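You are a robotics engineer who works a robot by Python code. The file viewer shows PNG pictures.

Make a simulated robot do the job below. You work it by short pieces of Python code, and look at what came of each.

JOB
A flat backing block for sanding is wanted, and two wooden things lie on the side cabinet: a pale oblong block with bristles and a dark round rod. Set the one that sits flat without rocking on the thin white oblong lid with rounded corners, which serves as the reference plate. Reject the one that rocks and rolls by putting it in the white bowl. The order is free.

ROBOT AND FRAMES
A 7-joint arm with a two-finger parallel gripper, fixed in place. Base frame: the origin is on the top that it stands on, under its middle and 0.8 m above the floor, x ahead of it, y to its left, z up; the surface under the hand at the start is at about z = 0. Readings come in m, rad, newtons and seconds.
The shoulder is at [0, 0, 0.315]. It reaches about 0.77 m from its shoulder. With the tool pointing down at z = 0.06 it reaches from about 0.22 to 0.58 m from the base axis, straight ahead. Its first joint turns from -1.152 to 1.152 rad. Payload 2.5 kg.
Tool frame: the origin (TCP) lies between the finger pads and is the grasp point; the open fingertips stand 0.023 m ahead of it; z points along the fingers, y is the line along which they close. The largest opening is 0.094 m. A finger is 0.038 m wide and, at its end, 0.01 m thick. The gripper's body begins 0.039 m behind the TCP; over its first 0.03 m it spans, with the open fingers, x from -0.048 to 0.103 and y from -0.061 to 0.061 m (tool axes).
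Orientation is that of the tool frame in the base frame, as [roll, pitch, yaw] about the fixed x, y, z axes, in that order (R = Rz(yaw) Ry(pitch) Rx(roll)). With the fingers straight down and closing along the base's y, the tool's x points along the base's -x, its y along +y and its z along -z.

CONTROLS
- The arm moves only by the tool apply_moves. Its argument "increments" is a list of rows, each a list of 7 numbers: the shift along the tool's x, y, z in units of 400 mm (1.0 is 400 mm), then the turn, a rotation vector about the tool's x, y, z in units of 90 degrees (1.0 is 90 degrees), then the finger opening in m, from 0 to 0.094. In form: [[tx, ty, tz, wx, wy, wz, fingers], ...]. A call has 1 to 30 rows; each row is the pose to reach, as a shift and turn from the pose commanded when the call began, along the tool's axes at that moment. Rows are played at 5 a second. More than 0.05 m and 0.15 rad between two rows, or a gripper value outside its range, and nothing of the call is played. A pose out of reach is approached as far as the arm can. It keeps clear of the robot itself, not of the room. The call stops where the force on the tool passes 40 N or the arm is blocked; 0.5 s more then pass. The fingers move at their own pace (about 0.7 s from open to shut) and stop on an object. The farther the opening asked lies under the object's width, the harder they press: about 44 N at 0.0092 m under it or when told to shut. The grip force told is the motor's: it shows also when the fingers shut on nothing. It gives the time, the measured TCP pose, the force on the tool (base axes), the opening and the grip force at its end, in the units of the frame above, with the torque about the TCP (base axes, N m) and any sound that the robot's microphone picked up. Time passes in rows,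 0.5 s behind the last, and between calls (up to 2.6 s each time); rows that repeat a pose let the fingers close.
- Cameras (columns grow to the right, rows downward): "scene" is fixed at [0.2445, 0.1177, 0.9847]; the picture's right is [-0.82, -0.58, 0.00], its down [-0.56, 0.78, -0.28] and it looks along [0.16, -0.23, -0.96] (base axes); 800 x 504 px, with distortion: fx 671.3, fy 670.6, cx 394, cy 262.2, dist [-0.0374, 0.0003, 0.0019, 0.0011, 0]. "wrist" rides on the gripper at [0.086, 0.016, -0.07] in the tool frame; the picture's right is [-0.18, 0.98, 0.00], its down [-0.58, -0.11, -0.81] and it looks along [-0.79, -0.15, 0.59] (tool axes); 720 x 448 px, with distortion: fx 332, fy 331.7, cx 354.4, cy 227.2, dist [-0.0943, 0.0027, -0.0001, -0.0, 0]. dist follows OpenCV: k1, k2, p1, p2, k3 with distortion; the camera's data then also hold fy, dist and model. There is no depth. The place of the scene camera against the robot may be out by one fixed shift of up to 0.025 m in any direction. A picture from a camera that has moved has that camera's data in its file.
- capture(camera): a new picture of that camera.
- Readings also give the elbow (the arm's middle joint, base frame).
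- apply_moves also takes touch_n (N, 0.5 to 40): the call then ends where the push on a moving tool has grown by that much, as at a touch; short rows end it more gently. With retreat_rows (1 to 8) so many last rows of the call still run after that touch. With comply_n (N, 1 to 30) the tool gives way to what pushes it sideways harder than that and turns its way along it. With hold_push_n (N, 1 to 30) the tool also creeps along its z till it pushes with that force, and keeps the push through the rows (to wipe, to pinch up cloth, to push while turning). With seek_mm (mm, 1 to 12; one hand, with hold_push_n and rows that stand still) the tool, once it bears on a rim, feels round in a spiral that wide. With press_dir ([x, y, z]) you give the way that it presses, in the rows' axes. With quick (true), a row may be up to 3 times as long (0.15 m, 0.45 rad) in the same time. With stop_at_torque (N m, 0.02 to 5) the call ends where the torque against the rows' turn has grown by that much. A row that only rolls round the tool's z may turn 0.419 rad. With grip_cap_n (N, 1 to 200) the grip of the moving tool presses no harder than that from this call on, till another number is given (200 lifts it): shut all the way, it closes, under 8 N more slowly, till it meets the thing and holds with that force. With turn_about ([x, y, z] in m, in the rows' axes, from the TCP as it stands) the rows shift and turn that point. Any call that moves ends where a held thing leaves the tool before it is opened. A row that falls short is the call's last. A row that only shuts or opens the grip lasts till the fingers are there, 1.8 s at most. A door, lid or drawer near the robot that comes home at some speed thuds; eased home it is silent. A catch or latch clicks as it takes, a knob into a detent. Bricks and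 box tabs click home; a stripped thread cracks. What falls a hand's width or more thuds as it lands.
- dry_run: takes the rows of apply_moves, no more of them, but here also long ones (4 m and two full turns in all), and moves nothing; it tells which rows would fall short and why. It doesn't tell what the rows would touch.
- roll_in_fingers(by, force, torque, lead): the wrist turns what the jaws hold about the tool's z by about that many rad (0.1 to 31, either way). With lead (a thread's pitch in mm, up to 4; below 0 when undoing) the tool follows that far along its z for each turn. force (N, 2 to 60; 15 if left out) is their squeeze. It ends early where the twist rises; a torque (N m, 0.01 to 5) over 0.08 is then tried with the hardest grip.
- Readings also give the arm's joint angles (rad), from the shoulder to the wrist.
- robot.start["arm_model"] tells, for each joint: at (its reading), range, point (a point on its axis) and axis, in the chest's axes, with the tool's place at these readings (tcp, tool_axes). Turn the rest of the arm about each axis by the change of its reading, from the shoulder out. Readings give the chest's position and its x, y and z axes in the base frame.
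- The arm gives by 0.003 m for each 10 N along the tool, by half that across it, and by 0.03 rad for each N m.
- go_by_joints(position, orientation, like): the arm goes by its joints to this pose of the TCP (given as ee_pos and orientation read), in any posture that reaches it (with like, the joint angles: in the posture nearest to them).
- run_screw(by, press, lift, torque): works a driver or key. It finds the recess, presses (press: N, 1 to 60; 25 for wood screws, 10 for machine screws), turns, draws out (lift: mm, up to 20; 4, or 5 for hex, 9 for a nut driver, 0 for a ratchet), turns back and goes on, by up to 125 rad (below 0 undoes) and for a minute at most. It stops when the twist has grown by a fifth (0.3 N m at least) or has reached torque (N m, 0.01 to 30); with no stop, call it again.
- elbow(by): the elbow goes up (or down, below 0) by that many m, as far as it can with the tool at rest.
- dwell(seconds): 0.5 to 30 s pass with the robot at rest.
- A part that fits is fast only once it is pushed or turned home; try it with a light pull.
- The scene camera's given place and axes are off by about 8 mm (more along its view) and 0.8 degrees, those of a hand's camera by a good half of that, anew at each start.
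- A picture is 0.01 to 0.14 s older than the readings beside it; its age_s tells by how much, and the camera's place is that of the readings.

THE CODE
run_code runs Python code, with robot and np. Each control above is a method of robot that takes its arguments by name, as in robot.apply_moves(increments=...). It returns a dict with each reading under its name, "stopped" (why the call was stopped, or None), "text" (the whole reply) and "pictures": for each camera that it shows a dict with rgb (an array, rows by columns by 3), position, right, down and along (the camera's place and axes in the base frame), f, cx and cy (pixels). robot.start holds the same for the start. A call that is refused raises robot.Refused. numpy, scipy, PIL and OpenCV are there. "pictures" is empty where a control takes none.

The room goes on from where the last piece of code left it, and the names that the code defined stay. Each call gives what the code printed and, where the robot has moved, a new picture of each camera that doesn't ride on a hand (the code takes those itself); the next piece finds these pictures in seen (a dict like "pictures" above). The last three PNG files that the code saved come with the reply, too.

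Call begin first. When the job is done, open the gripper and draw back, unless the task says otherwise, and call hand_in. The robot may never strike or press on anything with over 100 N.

Request:
begin()

```text
The code runs in /workdir/runs/start0.
t: 0.0
ee_pos: [0.2687, 0.1751, 0.2973]
orientation: [3.142, 0.001, -3.141]
force: [0.7, -0.2, -0.3]
ft_torque: [0.02, 0.0, 0.0]
width: 0.094
finger_force: 0.0
joint angles: [-0.578, 0.094, 0.002, 2.061, 0.0, 0.986, 0.579]
elbow: [0.0437, 0.031, 0.6107]
chest position: [0.0003, 0.0004, 0.3156]
chest axes: [[1.0, -0.0002, 0.0], [0.0002, 1.0, 0.0], [0.0, 0.0, 1.0]]
at 0 s; pictures: scene
```

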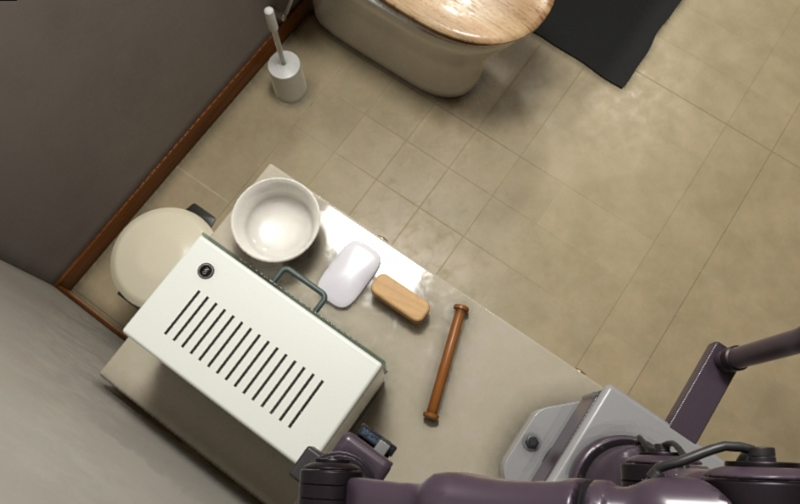

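```python
import numpy as np, cv2
from PIL import Image
print(robot.start.keys())
print(robot.start['arm_model'])
s=robot.start['pictures']['scene']
print({k:v for k,v in s.items() if k!='rgb'})
im=Image.fromarray(s['rgb']).crop((200,140,520,440)).resize((1280,1200),Image.LANCZOS); im.save('crop.png')
w=robot.capture(camera='wrist')
print(w['text'])
wp=w['pictures']['wrist']
print({k:v for k,v in wp.items() if k!='rgb'})
Image.fromarray(wp['rgb']).resize((1440,896),Image.LANCZOS).save('w.png')
```

```text
dict_keys(['stopped', 'text', 't', 'ee_pos', 'orientation', 'force', 'ft_torque', 'width', 'finger_force', 'joint angles', 'elbow', 'chest position', 'chest axes', 'pictures', 'arm_model'])
{'at': [-0.57823, 0.09495, 0.0014, 2.06106, -0.00017, 0.98576, 0.5798], 'range': [[-1.11701, 1.11701], [-1.46608, 2.05949], [-2.56563, 2.56563], [0.03491, 2.56563], [-2.86234, 2.86234], [-2.00713, 2.00713], [-3.00197, 3.00197]], 'point': [[0.0, 0.0, -0.115], [0.0, 0.0, 0.0], [0.0071, 0.0047, 0.0896], [0.0466, 0.0305, 0.2961], [0.1262, 0.0826, 0.2659], [0.2685, 0.1757, 0.1532], [0.2685, 0.1757, 0.0892]], 'axis': [[0.0, 0.0, -1.0], [-0.5466, 0.8374, 0.0], [0.0794, 0.0518, 0.9955], [-0.5477, 0.8367, 0.0001], [0.6975, 0.4566, -0.5523], [-0.5477, 0.8366, 0.0], [-0.0001, -0.0001, -1.0]], 'slides': [False, False, False, False, False, False, False], 'tcp': [0.2685, 0.1757, -0.0178], 'tool_axes': [[-1.0, 0.0001, 0.0001], [0.0001, 1.0, -0.0001], [-0.0001, -0.0001, -1.0]]}
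{'position': array([0.2445, 0.1177, 0.9847]), 'right': array([-0.8152, -0.5791,  0.    ]), 'down': array([-0.5566,  0.7836, -0.276 ]), 'along': array([ 0.1598, -0.225 , -0.9612]), 'f': 671.3, 'cx': 394.0, 'cy': 262.2, 'fy': 670.6, 'dist': array([-0.0374,  0.0003,  0.0019,  0.0011,  0.    ]), 'model': 'radial', 'age_s': 0.077}
taken
{'position': array([0.183 , 0.191 , 0.3672]), 'right': array([ 1.842e-01,  9.828e-01, -3.000e-04]), 'down': array([ 0.5811, -0.1086,  0.8066]), 'along': array([ 0.7927, -0.1488, -0.5911]), 'f': 332.0, 'cx': 354.4, 'cy': 227.2, 'fy': 331.7, 'dist': array([-0.0943,  0.0027, -0.0001, -0.    ,  0.    ]), 'model': 'radial', 'age_s': 0.096}
at 0 s; pictures: crop.png, w.png
```

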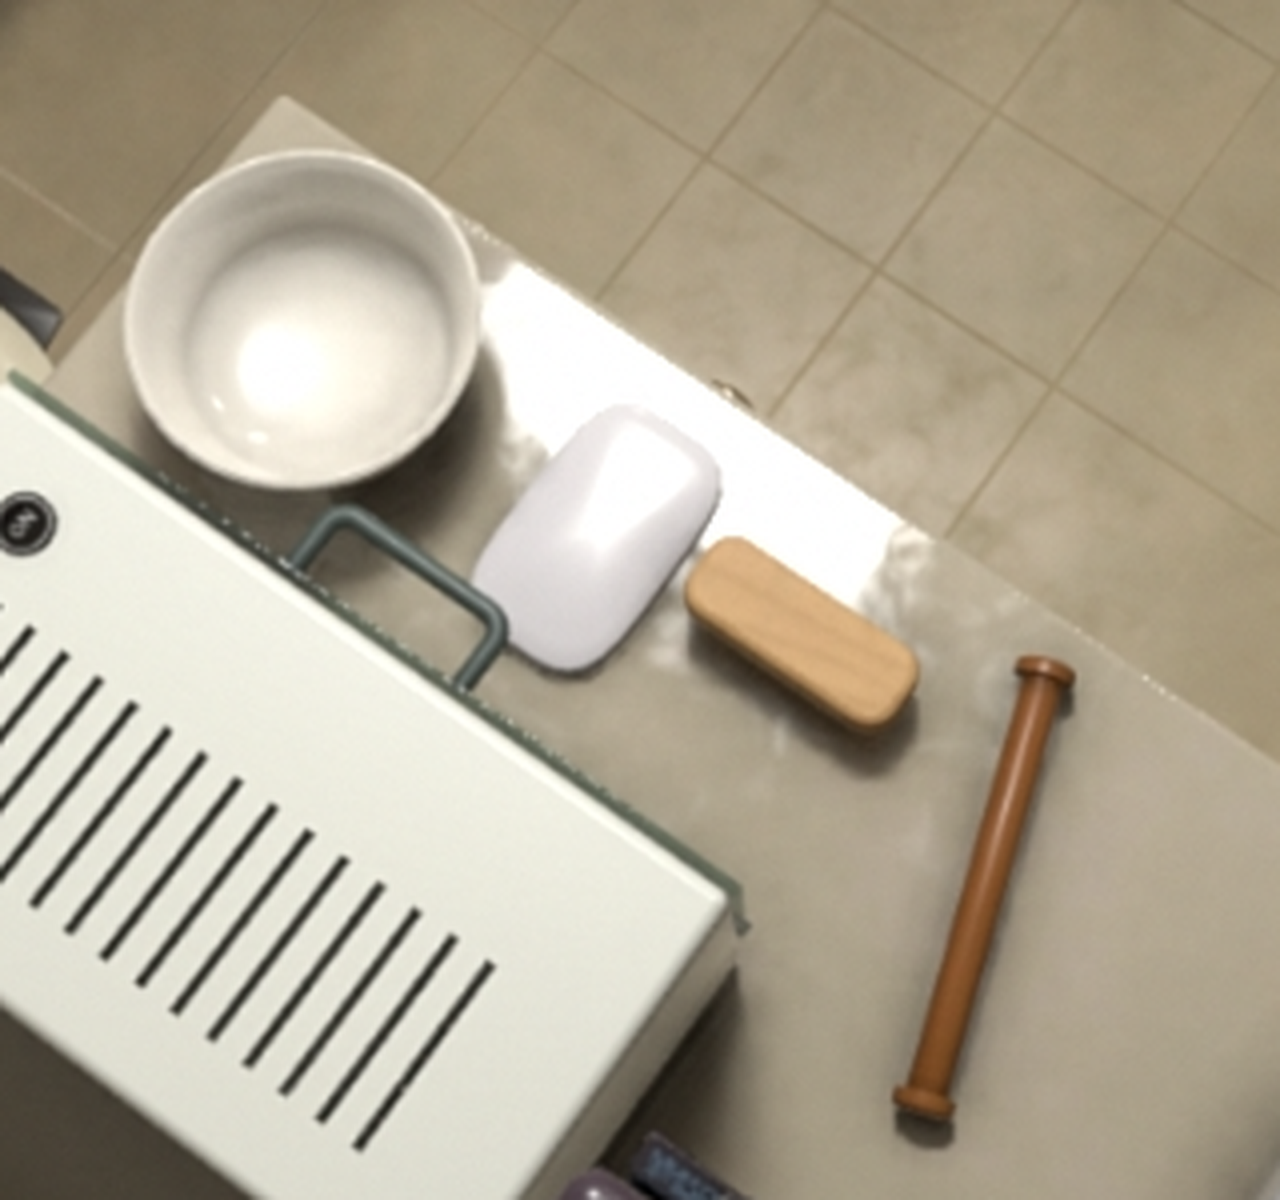

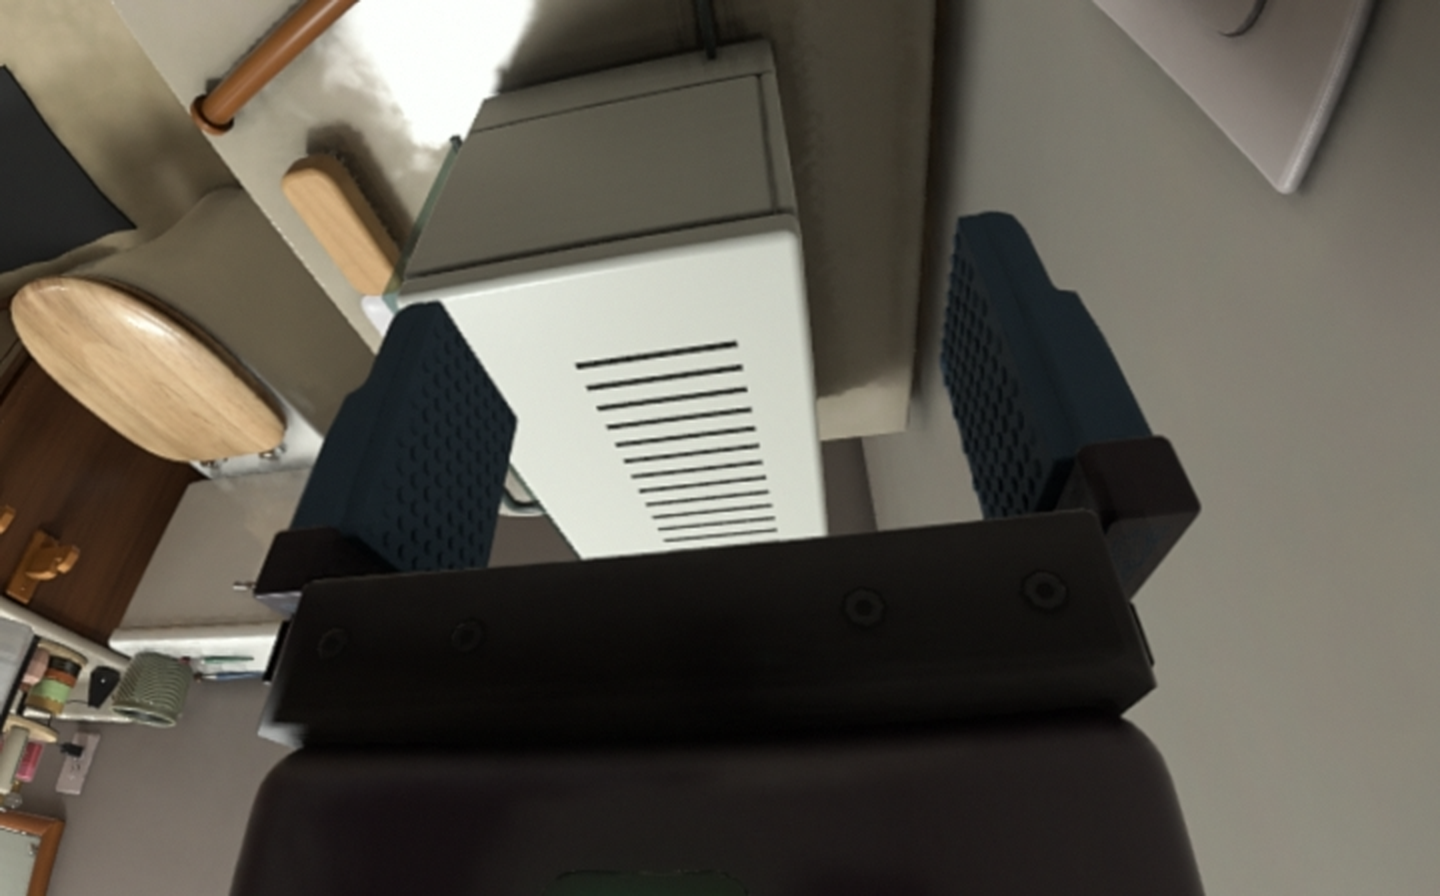

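```python
from scipy.spatial.transform import Rotation as Rot
def ray(p,u,v):
    K=np.array([[p['f'],0,p['cx']],[0,p.get('fy',p['f']),p['cy']],[0,0,1.]])
    x,y=cv2.undistortPointsIter(np.array([[[u,v]]],float),K,np.array(p['dist'],float),None,None,(3,100,1e-9))[0,0]
    d=x*np.array(p['right'])+y*np.array(p['down'])+np.array(p['along'])
    return np.array(p['position']),d/np.linalg.norm(d)
def onz(p,u,v,z):
    o,d=ray(p,u,v); return o+d*(z-o[2])/d[2]
def proj(p,X):
    X=np.atleast_2d(np.array(X,float))
    K=np.array([[p['f'],0,p['cx']],[0,p.get('fy',p['f']),p['cy']],[0,0,1.]])
    R=np.array([p['right'],p['down'],p['along']])
    Xc=(X-p['position'])@R.T
    return cv2.projectPoints(Xc,np.zeros(3),np.zeros(3),K,np.array(p['dist'],float))[0][:,0]
def tri(*obs):
    A=np.zeros((3,3));b=np.zeros(3);L=[]
    for p,u,v in obs:
        o,d=ray(p,u,v);M=np.eye(3)-np.outer(d,d);A+=M;b+=M@o;L.append((o,M))
    X=np.linalg.solve(A,b)
    return X,[float(np.linalg.norm(M@(X-o))) for o,M in L]
np.set_printoptions(precision=4,suppress=True)
S0=s;W0=wp
def c(u,v): return (200+u/4,140+v/4)
for n,(u,v),z in [('rodA',(1045,670),.012),('rodB',(922,1103),.012),('brush',(802,632),.035),('brushL',(705,565),.035),('brushR',(900,700),.035),('lid',(597,540),.01),('lidA',(670,430),.01),('lidB',(525,640),.01),('bowl',(302,320),.07),('bowlL',(125,320),.07),('bowlR',(482,320),.07),('cab corner',(283,95),0),('cab edge',(1280,765),0),('h1',(340,515),.12),('h2',(497,618),.12)]:
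    print(n,onz(S0,*c(u,v),z))
print(tri((S0,*c(1045,670)),(W0,212/2,115/2)))
print('top corner',tri((S0,*c(728,900)),(W0,400/2,295/2)))
print('top corner2',tri((S0,297,461),(W0,797/2,222/2)))
print('slot',tri((S0,*c(492,963)),(W0,577/2,366/2)),tri((S0,*c(357,1148)),(W0,737/2,344/2)))
```

```text
rodA [ 0.2848 -0.1107  0.012 ]
rodB [0.2331 0.0446 0.012 ]
brush [ 0.3634 -0.066   0.035 ]
brushL [ 0.4067 -0.066   0.035 ]
brushR [ 0.3202 -0.0659  0.035 ]
lid [ 0.4498 -0.0552  0.01  ]
lidA [ 0.4529 -0.1061  0.01  ]
lidB [ 0.4487 -0.0087  0.01  ]
bowl [ 0.5732 -0.049   0.07  ]
bowlL [ 0.6257 -0.0119  0.07  ]
bowlR [ 0.52   -0.0867  0.07  ]
cab corner [ 0.6638 -0.1324  0.    ]
cab edge [ 0.1941 -0.1341  0.    ]
h1 [0.5019 0.0072 0.12  ]
h2 [0.4377 0.005  0.12  ]
(array([ 0.286 , -0.1083,  0.0193]), [0.0017242287615185945, 0.0017242287615185296])
top corner (array([0.3188, 0.0434, 0.1729]), [0.0030686661038713658, 0.0030686661038714282])
top corner2 (array([0.3351, 0.194 , 0.1481]), [0.00256339432942001, 0.0025633943294200343])
slot (array([0.3635, 0.1001, 0.1797]), [0.0026679097884637903, 0.002667909788463915]) (array([0.3624, 0.1659, 0.1814]), [0.002482196475462676, 0.0024821964754627515])
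at 0 s; pictures: none, as the robot has not moved
```

```python
last=robot.start
def upd(r):
    global last
    if 'ee_pos' in r: last=r
    return r
def cur():
    return np.array(last['ee_pos'],float),Rot.from_euler('xyz',last['orientation']).as_matrix()
R0=np.diag([-1.,1,-1])
def RZ(d): return Rot.from_euler('z',d,degrees=True).as_matrix()
def RY(d): return Rot.from_euler('y',d,degrees=True).as_matrix()
def RX(d): return Rot.from_euler('x',d,degrees=True).as_matrix()
grip=0.094
def rows_to(p,R,g,step=0.03,astep=0.1,nmin=1,smooth=True):
    p0,Rc=cur()
    d=Rc.T@(np.array(p)-p0); rv=Rot.from_matrix(Rc.T@R).as_rotvec()
    n=int(max(nmin,np.ceil(np.linalg.norm(d)/step),np.ceil(np.linalg.norm(rv)/astep)))
    n=min(n,30)
    ts=np.arange(1,n+1)/n
    if smooth and n>=4: ts=ts-0.3*np.sin(2*np.pi*ts)/(2*np.pi)
    return [list(d*t/0.4)+list(rv*t/(np.pi/2))+[g] for t in ts]
def show(r):
    print({k:r.get(k) for k in ['stopped','ee_pos','orientation','force','ft_torque','width','finger_force','joint angles','elbow']})
    for l in r['text'].split('\n'):
        if not any(l.startswith(k) for k in ['t:','ee_pos','orientation','force','ft_torque','width','finger_force','joint angles','elbow','chest']): print('  >',l)
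def move(p,R=None,g=None,step=0.03,astep=0.1,nmin=1,hold=0,**kw):
    global grip
    if R is None: R=cur()[1]
    if g is not None: grip=g
    rows=rows_to(p,R,grip,step,astep,nmin)
    rows=(rows+[rows[-1]]*hold)[:30]
    r=upd(robot.apply_moves(increments=rows,**kw)); show(r); return r
def dry(p,R):
    r=robot.dry_run(increments=rows_to(p,R,grip)); print(r['text'])
def wrist(name='w.png',sc=2):
    p=robot.capture(camera='wrist')['pictures']['wrist']
    Image.fromarray(p['rgb']).resize((720*sc,448*sc),Image.LANCZOS).save(name); return p
def crop(p,box,sc,name):
    Image.fromarray(p['rgb']).crop(box).resize(((box[2]-box[0])*sc,(box[3]-box[1])*sc),Image.LANCZOS).save(name)
move([0.27,-0.06,0.29],R0)
W1=wrist('w1.png')
```

```text
{'stopped': None, 'ee_pos': [0.2711, -0.0607, 0.2909], 'orientation': [3.14, 0.001, -3.141], 'force': [0.1, 0.5, 0.1], 'ft_torque': [0.01, 0.01, 0.0], 'width': 0.094, 'finger_force': 0.0, 'joint angles': [-0.175, -0.035, -0.387, 2.234, -0.014, 0.941, -0.204], 'elbow': [0.0173, -0.0103, 0.6146]}
  > joints allow a turn about the tool's z of: [3.142, -2.793]
at 2 s; pictures: scene, w1.png
```

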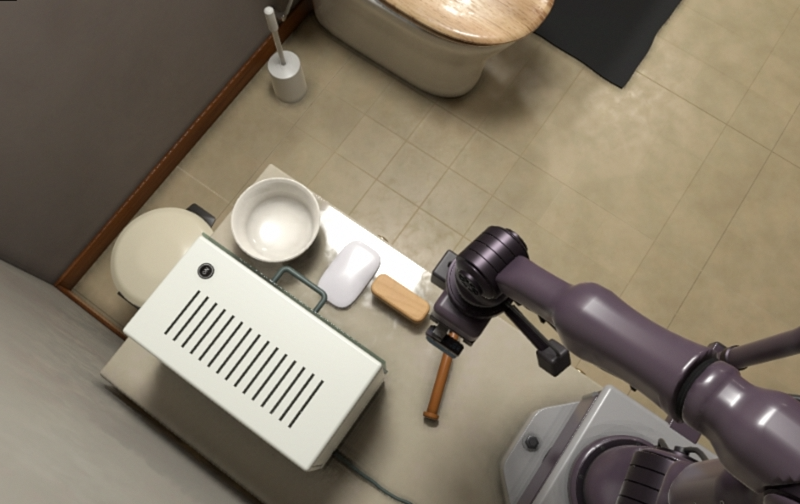

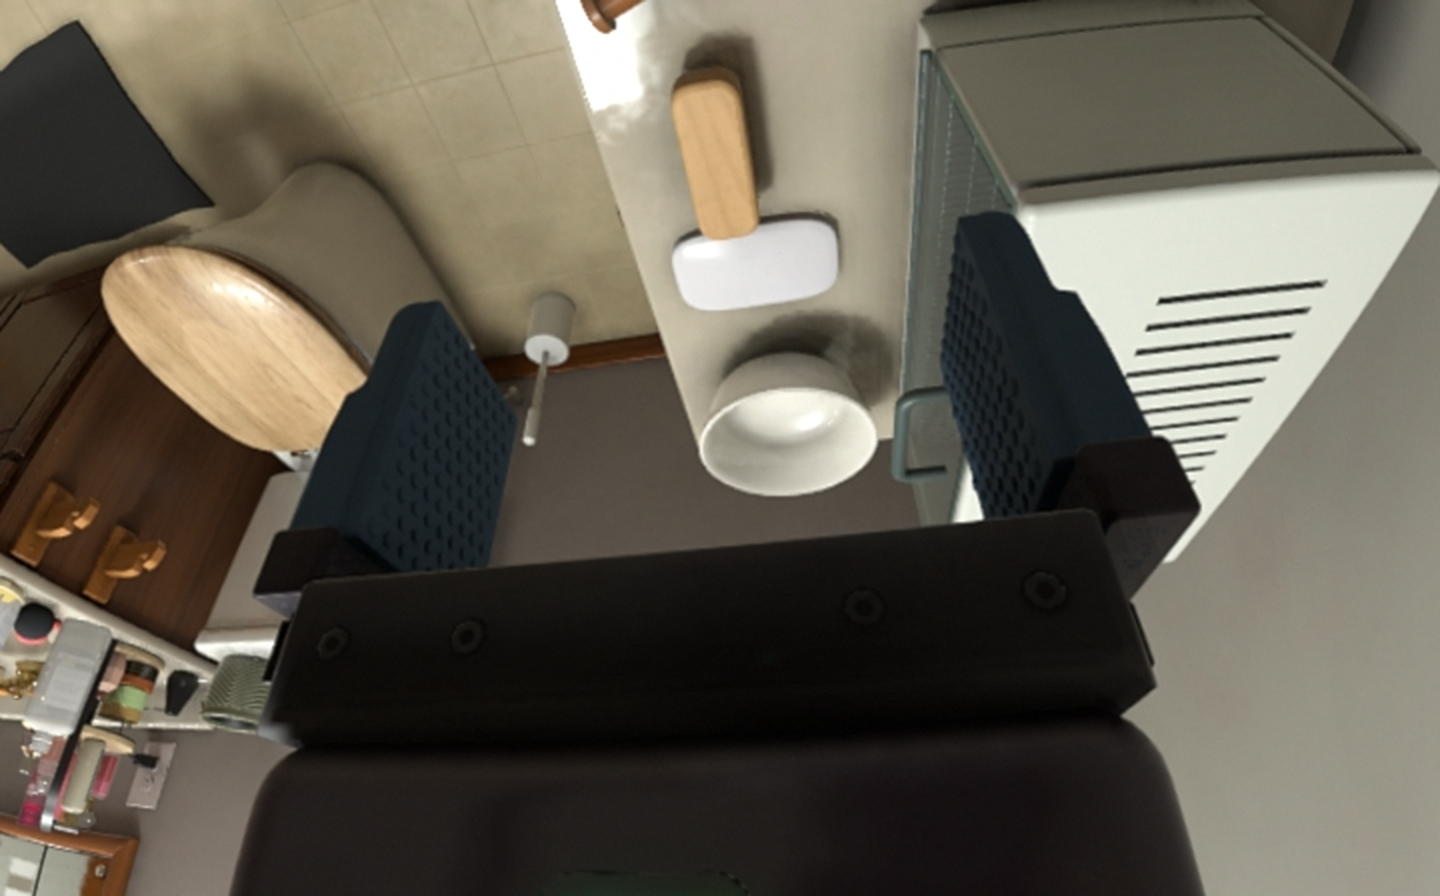

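```python
S1=seen['scene']
p0,Rc=cur()
print(proj(S1,[W1['position'],p0,p0+Rc@[0,0.061,-0.05],p0+Rc@[0,-0.061,-0.05],p0+Rc@[0.103,0,-0.05],p0+Rc@[-0.048,0,-0.05]]))
crop(S1,(400,200,620,400),5,'s1.png')
move([0.29,-0.075,0.15],R0)
W2=wrist('w2.png')
```

```text
[[548.542  348.0188]
 [471.0406 296.9949]
 [441.9936 335.3774]
 [509.9322 237.7595]
 [565.689  345.4494]
 [436.5988 258.5533]]
{'stopped': None, 'ee_pos': [0.2873, -0.0743, 0.1491], 'orientation': [3.142, 0.001, -3.141], 'force': [0.5, -0.7, -0.1], 'ft_torque': [-0.03, 0.03, 0.01], 'width': 0.094, 'finger_force': 0.2, 'joint angles': [-0.017, 0.428, -0.297, 2.292, 0.278, 0.456, -0.503], 'elbow': [0.147, -0.006, 0.5791]}
  > joints allow a turn about the tool's z of: [4.363, -3.491]
at 4 s; pictures: scene, s1.png, w2.png
```

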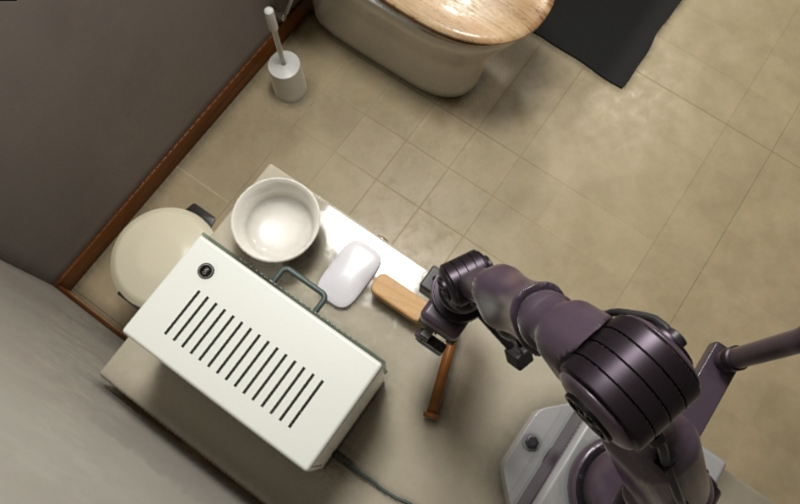

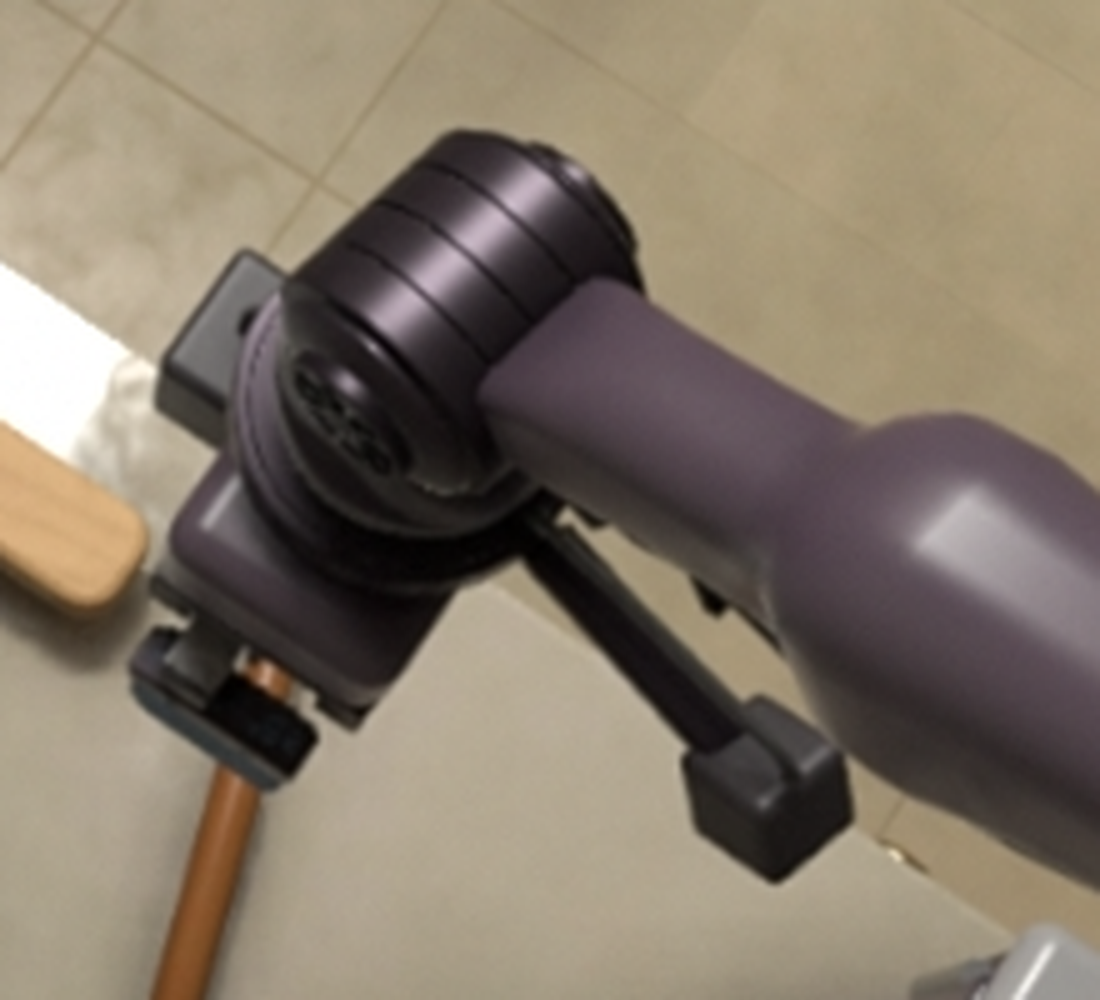

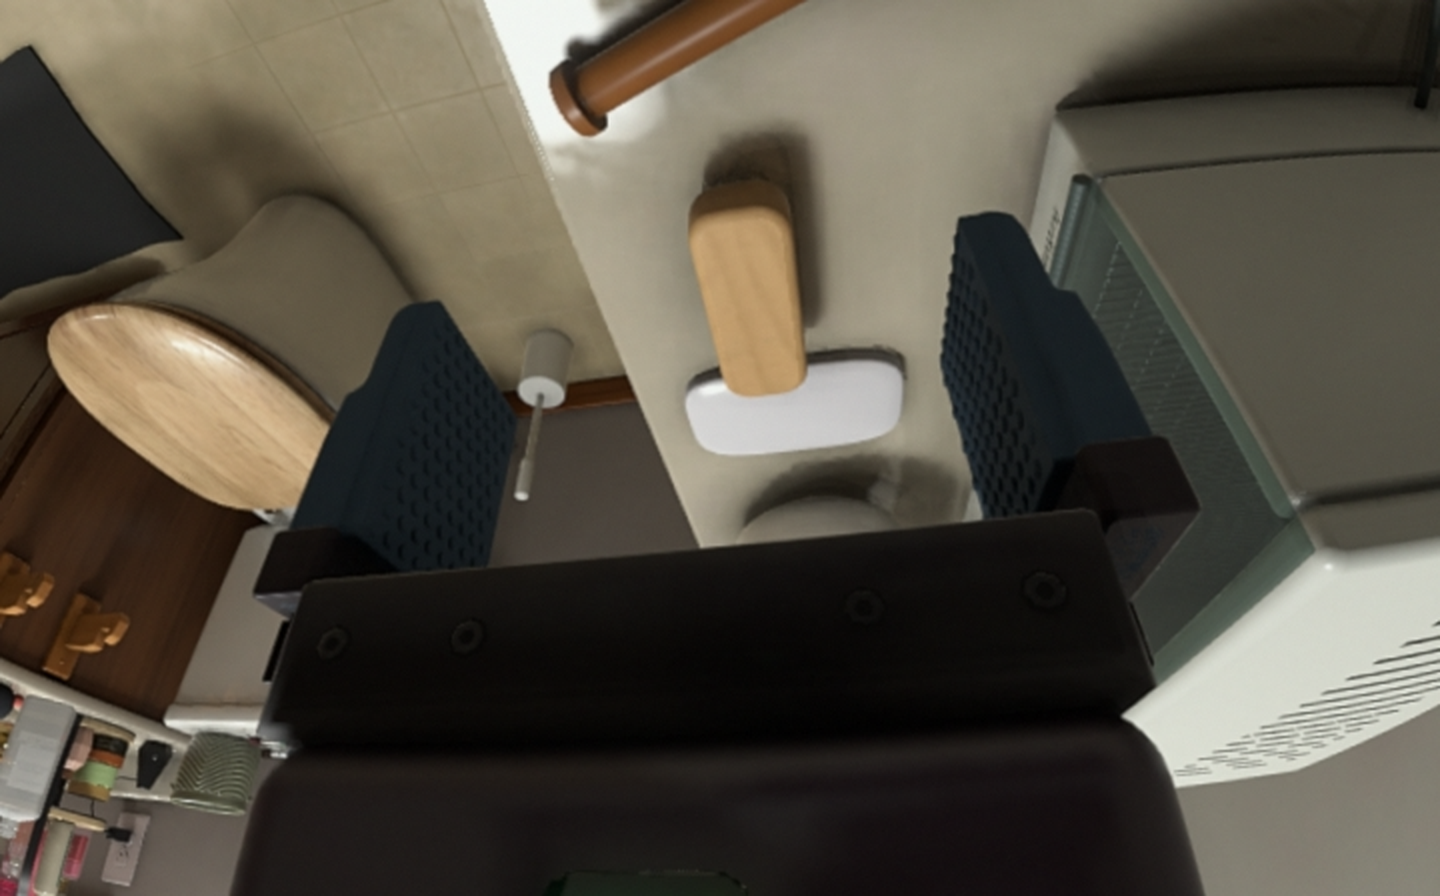

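```python
R90=RZ(90)@R0
dry([0.42,-0.18,0.17],R90)
move([0.42,-0.18,0.17],R90,hold=2)
W3=wrist('w3.png')
move([0.42,-0.19,0.08],R90,hold=2)
W4=wrist('w4.png')
```

```text
every row is in reach
{'stopped': None, 'ee_pos': [0.4221, -0.1797, 0.1683], 'orientation': [3.138, -0.004, -1.573], 'force': [0.6, 0.1, 0.3], 'ft_torque': [-0.02, 0.01, -0.06], 'width': 0.094, 'finger_force': 0.1, 'joint angles': [0.449, 0.721, 0.065, 1.592, -0.065, 0.834, -1.923], 'elbow': [0.1972, -0.0913, 0.5211]}
  > mean force: [0.26, -0.07, 0.17]
  > joints allow a turn about the tool's z of: [5.76, -1.571]
{'stopped': None, 'ee_pos': [0.4186, -0.1915, 0.0798], 'orientation': [-3.139, 0.003, -1.576], 'force': [0.1, 0.0, -0.3], 'ft_torque': [-0.05, 0.03, 0.01], 'width': 0.094, 'finger_force': 0.0, 'joint angles': [0.476, 0.929, 0.066, 1.564, -0.08, 0.653, -1.939], 'elbow': [0.2298, -0.1145, 0.4713]}
  > mean force: [0.52, 0.22, -0.38]
  > joints allow a turn about the tool's z of: [5.76, -1.745]
at 9 s; pictures: scene, w3.png, w4.png
```

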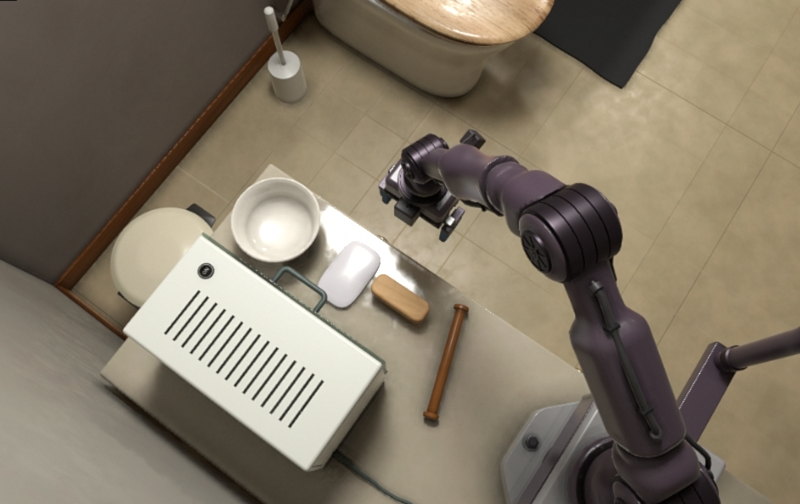

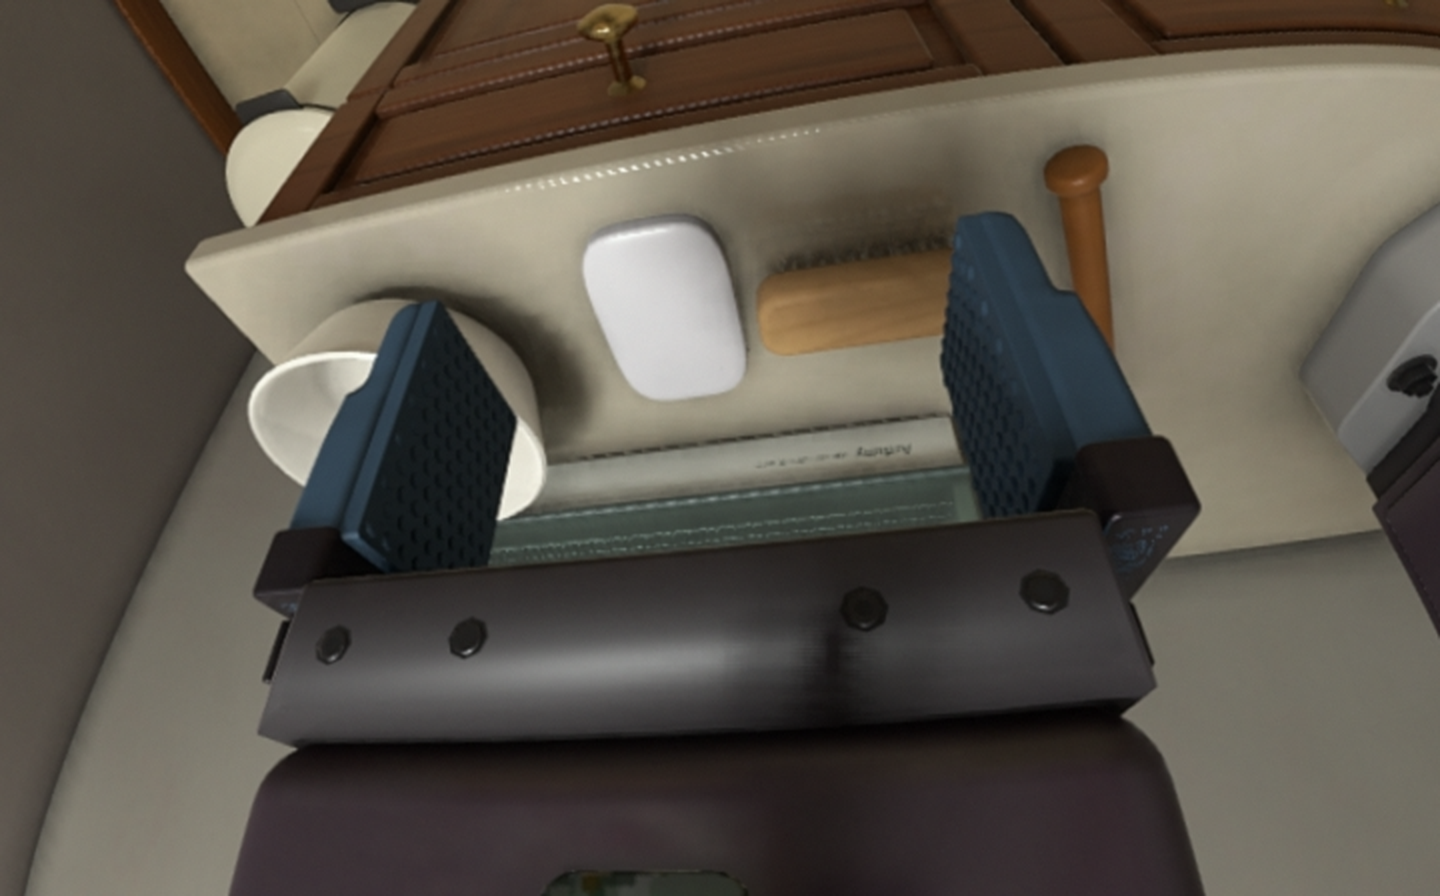

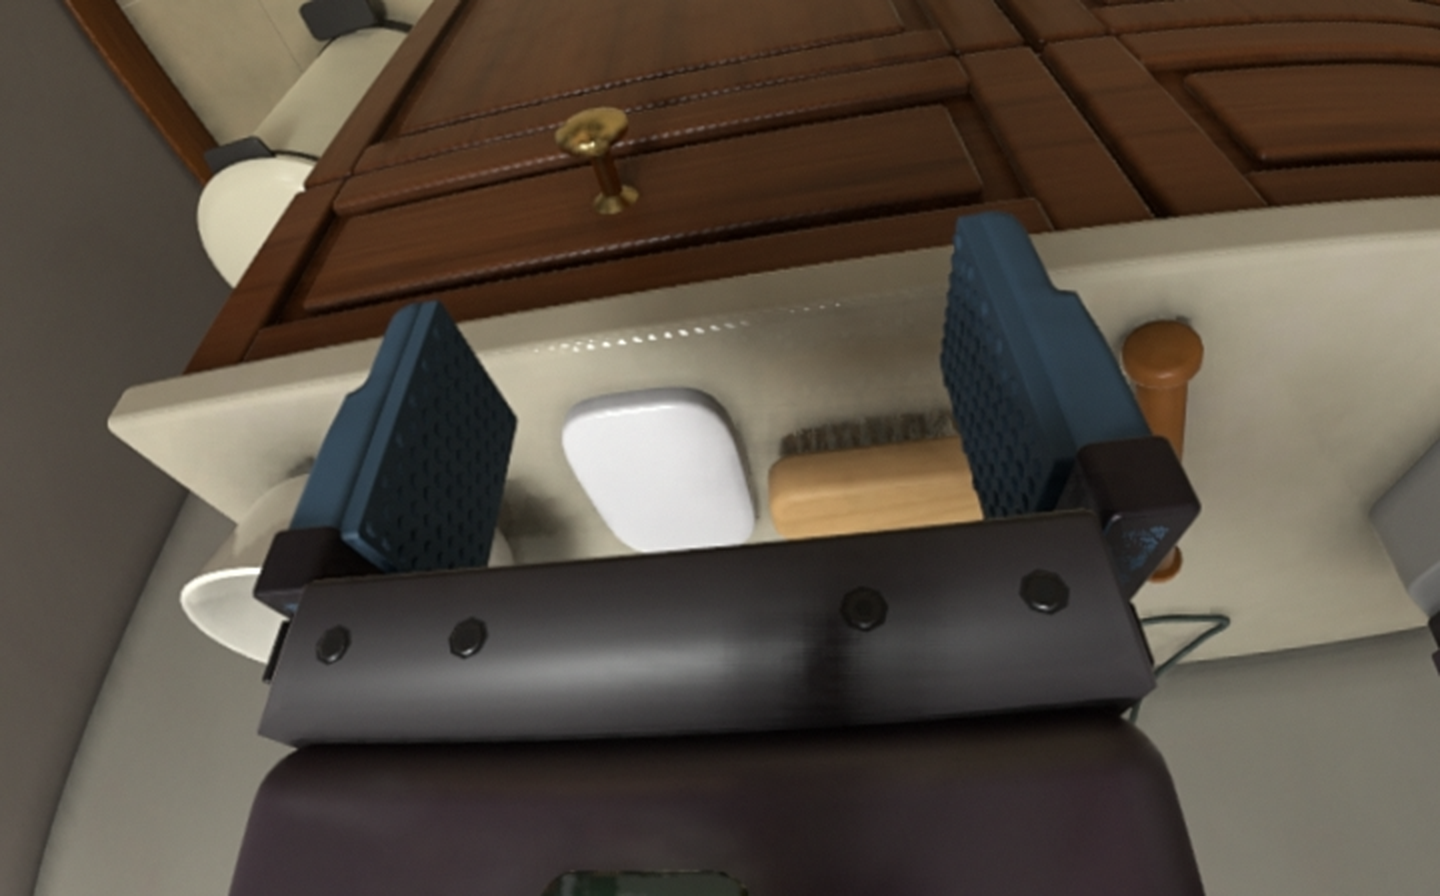

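```python
move([0.44,-0.19,0.22],R90,hold=2)
dry([0.54,-0.17,0.24],R90)
move([0.54,-0.17,0.24],R90,hold=2)
W5=wrist('w5.png')
move([0.49,-0.13,0.33],R90,hold=2)
W6=wrist('w6.png')
```

```text
{'stopped': None, 'ee_pos': [0.44, -0.1882, 0.2227], 'orientation': [-3.139, 0.003, -1.568], 'force': [-0.7, 0.7, 0.0], 'ft_torque': [0.01, 0.01, -0.02], 'width': 0.094, 'finger_force': 0.1, 'joint angles': [0.449, 0.686, 0.065, 1.45, -0.044, 1.005, -1.95], 'elbow': [0.1896, -0.093, 0.5333]}
  > mean force: [-0.1, -0.3, 0.56]
  > joints allow a turn about the tool's z of: [5.585, -1.571]
every row is in reach
{'stopped': None, 'ee_pos': [0.5402, -0.1682, 0.2375], 'orientation': [3.132, -0.001, -1.567], 'force': [-0.1, -0.1, 0.3], 'ft_torque': [0.02, -0.02, -0.01], 'width': 0.094, 'finger_force': 0.1, 'joint angles': [0.328, 1.018, 0.07, 0.782, -0.065, 1.353, -1.852], 'elbow': [0.2582, -0.086, 0.4496]}
  > mean force: [0.01, -0.3, 0.45]
  > joints allow a turn about the tool's z of: [5.061, -1.222]
{'stopped': None, 'ee_pos': [0.4895, -0.1322, 0.33], 'orientation': [-3.136, 0.002, -1.575], 'force': [0.1, 0.6, -0.4], 'ft_torque': [0.04, 0.0, -0.01], 'width': 0.094, 'finger_force': 0.0, 'joint angles': [0.312, 0.665, 0.089, 1.107, -0.052, 1.367, -1.799], 'elbow': [0.1974, -0.0614, 0.5321]}
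  > mean force: [-0.41, 0.3, 0.25]
  > joints allow a turn about the tool's z of: [5.236, -1.396]
at 13 s; pictures: scene, w5.png, w6.png
```

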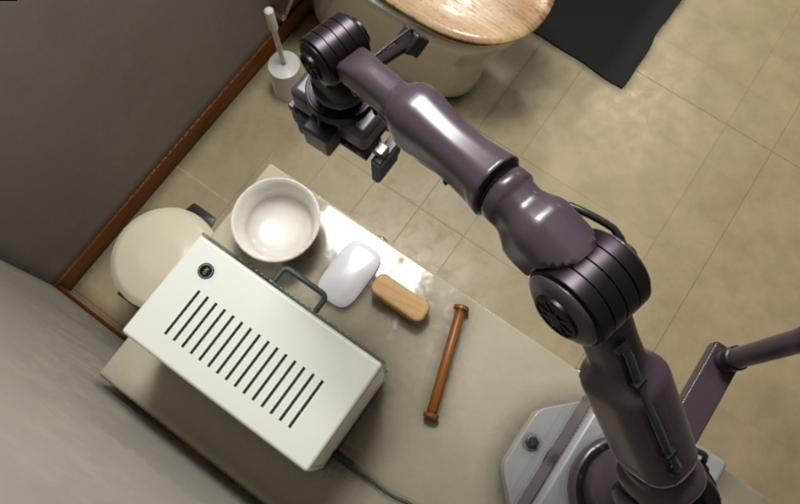

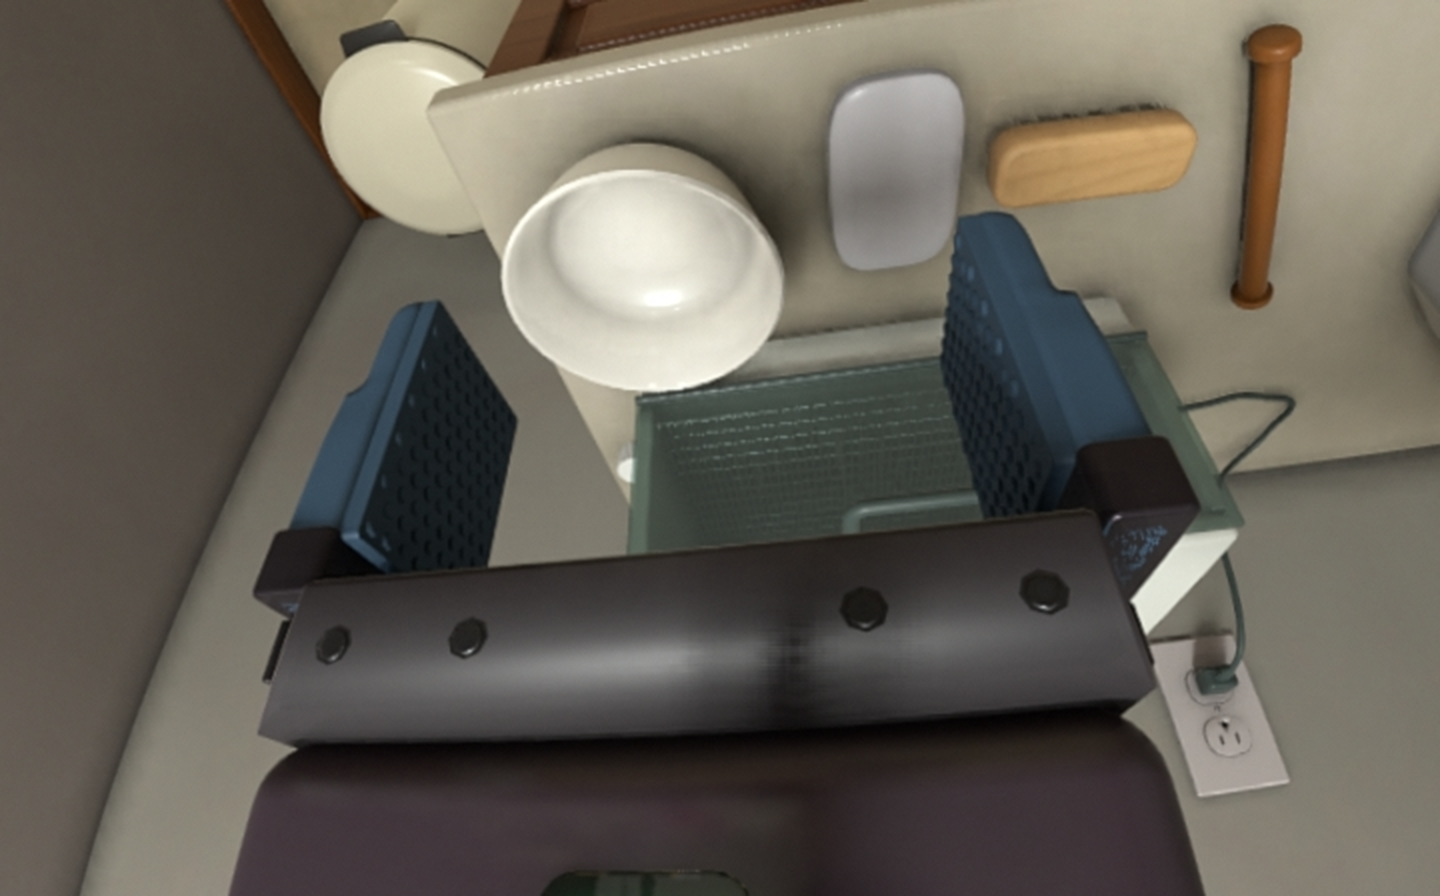

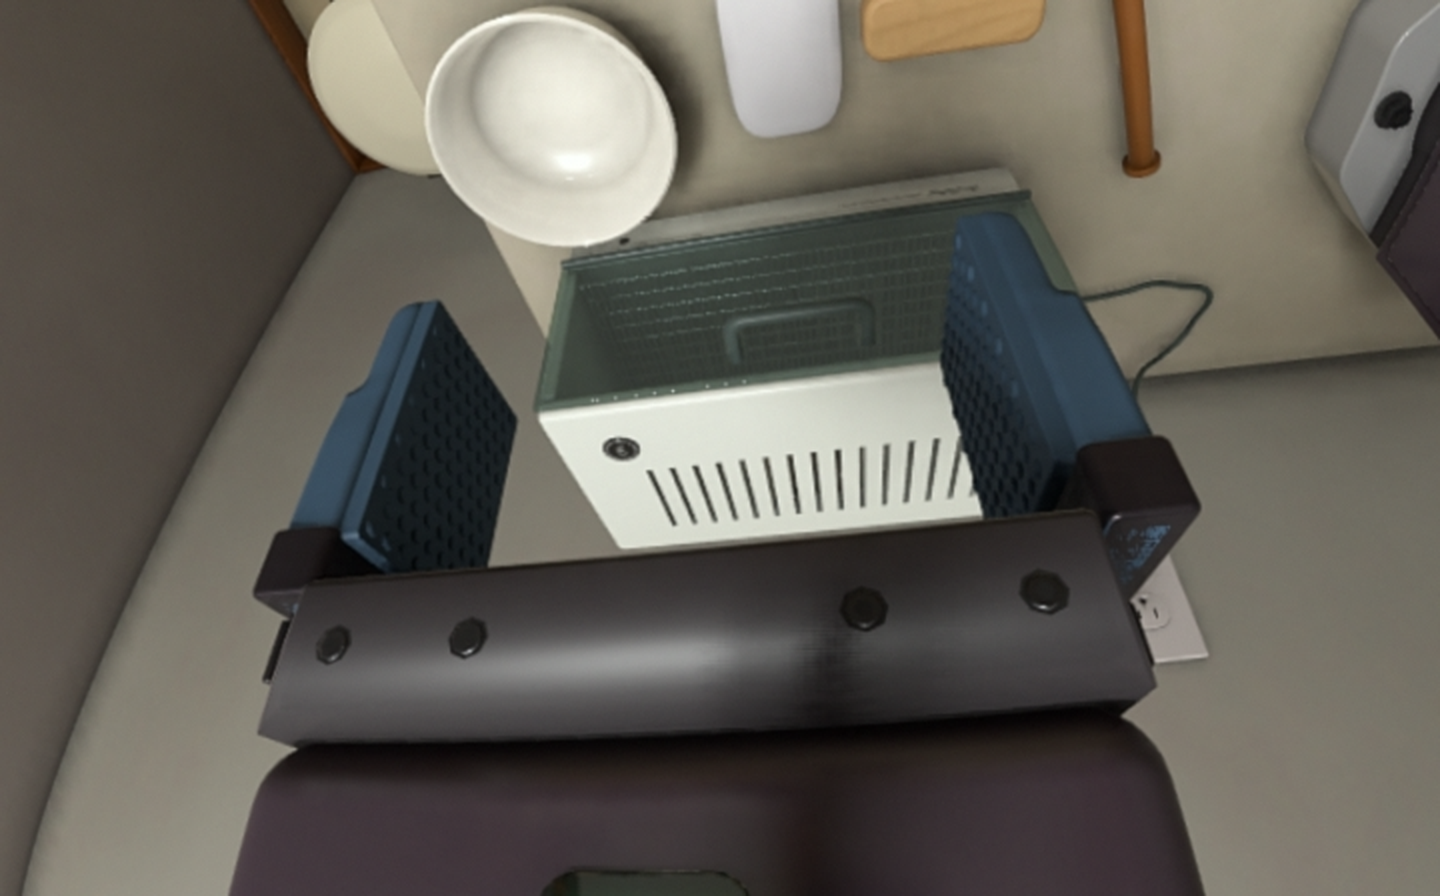

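```python
from scipy.optimize import least_squares
cams={'S':S0,0:W0,1:W1,2:W2,3:W3,4:W4,5:W5,6:W6}
pts={
'cabc':{'S':(270.7,163.7),3:(186,268),4:(108,424),5:(428,112)},
'button':{'S':(206.3,270.7),6:(621,448)},
'sl1f':{'S':(199,291),6:(650,471)},'sl1b':{'S':(165,334),6:(674,525)},
'slNf':{'S':(323,380.7),0:(577,366),1:(1159,301)},'slNb':{'S':(289.3,427),0:(737,344),1:(1326,283)},
'rodA':{'S':(461.2,307.5),0:(212,115),2:(578,97),3:(1077,170),4:(1162,353),5:(1275,45)},
'rodB':{'S':(430.5,415.7),5:(1252,295),6:(1141,164)},
'hfar':{'S':(285,268.7),6:(732,324),1:(902,472),5:(851,514)},
'hnear':{'S':(324.3,294.5),6:(866,303),1:(903,402)},
'bolt':{'S':(531,441),3:(1413,377),6:(1393,110)},
'knob':{3:(608,22),4:(591,131)},
'tb':{'S':(268,9),1:(529,441),2:(521,495)},
'mat':{'S':(621,87),1:(213,204),2:(182,238),0:(135,228)},
'mat2':{1:(79,21),2:(31,46),0:(5,66)},
}
def px(k,uv):
    return (uv[0]-0.5,uv[1]-0.5) if k=='S' else (uv[0]/2-0.5,uv[1]/2-0.5)
def corr(p,x):
    R=np.array([p['right'],p['down'],p['along']]).T
    q=dict(p); q['position']=p['position']+R@x[:3]; R2=R@Rot.from_rotvec(x[3:6]).as_matrix()
    q['right'],q['down'],q['along']=R2.T; return q
names=list(pts)
X0=np.array([tri(*[(cams[k],*px(k,uv)) for k,uv in pts[n].items()])[0] for n in names])
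def res(v):
    xs,xw=v[:6],v[6:12]; X=v[12:].reshape(-1,3); r=[]
    cc={k:corr(p,xs if k=='S' else xw) for k,p in cams.items()}
    for n,P in zip(names,X):
        for k,uv in pts[n].items(): r+=list((proj(cc[k],P)[0]-px(k,uv))/1.2)
    r+=list(xs[:3]/0.012)+list(xs[3:]/0.01)+list(xw[:3]/0.003)+list(xw[3:]/0.006)
    r.append(X[0,2]/0.002)
    return np.array(r)
sol=least_squares(res,np.r_[np.zeros(12),X0.ravel()],loss='soft_l1')
XS,XW=sol.x[:6],sol.x[6:12]
print(XS,XW,np.sqrt(np.mean(sol.fun**2)))
for n,P,P0 in zip(names,sol.x[12:].reshape(-1,3),X0): print(n,P,P0)
C={k:corr(p,XS if k=='S' else XW) for k,p in cams.items()}
# bowl rim
rim={5:[(502,272),(640,169),(784,283),(650,391),(548,192),(740,212),(550,362),(750,358)],6:[(425,118),(530,12),(678,145),(575,246),(465,207),(640,65)],1:[(699,447),(780,495),(878,437),(785,388)],'S':[c(125,320),c(482,320),c(302,150),c(295,490)]}
def rr(v):
    return np.array([np.linalg.norm(onz(C[k],*px(k,uv),v[2])[:2]-v[:2])-v[3] for k in rim for uv in rim[k]])
sb=least_squares(rr,[.57,-.05,.07,.065]); print('bowl',sb.x,sb.fun)
```

```text
[ 0.0007 -0.0044 -0.0346  0.0023 -0.0021  0.0052] [ 0.0022  0.0023 -0.0074  0.002  -0.0023  0.0092] 8.613413265272767
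cabc [ 0.6786 -0.14   -0.003 ] [ 0.6747 -0.1363 -0.004 ]
button [0.5812 0.0738 0.1727] [0.5751 0.0726 0.1702]
sl1f [0.5713 0.1005 0.1724] [0.5653 0.0985 0.17  ]
sl1b [0.5722 0.1697 0.1709] [0.5657 0.1651 0.1692]
slNf [0.3692 0.1    0.1744] [0.3678 0.097  0.1717]
slNb [0.3694 0.1692 0.1748] [0.3674 0.1644 0.1721]
rodA [ 0.2844 -0.1135  0.0116] [ 0.2889 -0.1139  0.0086]
rodB [0.2337 0.0456 0.0122] [0.2365 0.046  0.0059]
hfar [0.504  0.0096 0.1522] [0.5028 0.0097 0.1481]
hnear [0.4367 0.0069 0.1535] [0.4363 0.0067 0.1495]
bolt [ 0.0993 -0.0035  0.0495] [ 0.1044 -0.0036  0.0432]
knob [ 0.4655 -0.1664 -0.0886] [ 0.4698 -0.1611 -0.0955]
tb [ 1.1567 -0.6001 -0.4584] [ 1.1079 -0.5666 -0.4169]
mat [ 0.5    -0.7456 -0.4113] [ 0.3843 -0.5528 -0.171 ]
mat2 [ 0.2833 -1.1486 -0.7955] [ 0.2961 -1.1484 -0.7853]
bowl [ 0.591  -0.056   0.0583  0.0685] [-0.0007 -0.0008  0.0005  0.0009 -0.0003 -0.003   0.0019  0.0014  0.0001
  0.0008  0.001  -0.0014  0.0017 -0.0013  0.0022 -0.0027 -0.002   0.0016
 -0.0004 -0.0002  0.0012 -0.0006]
at 13 s; pictures: none, as the robot has not moved
```

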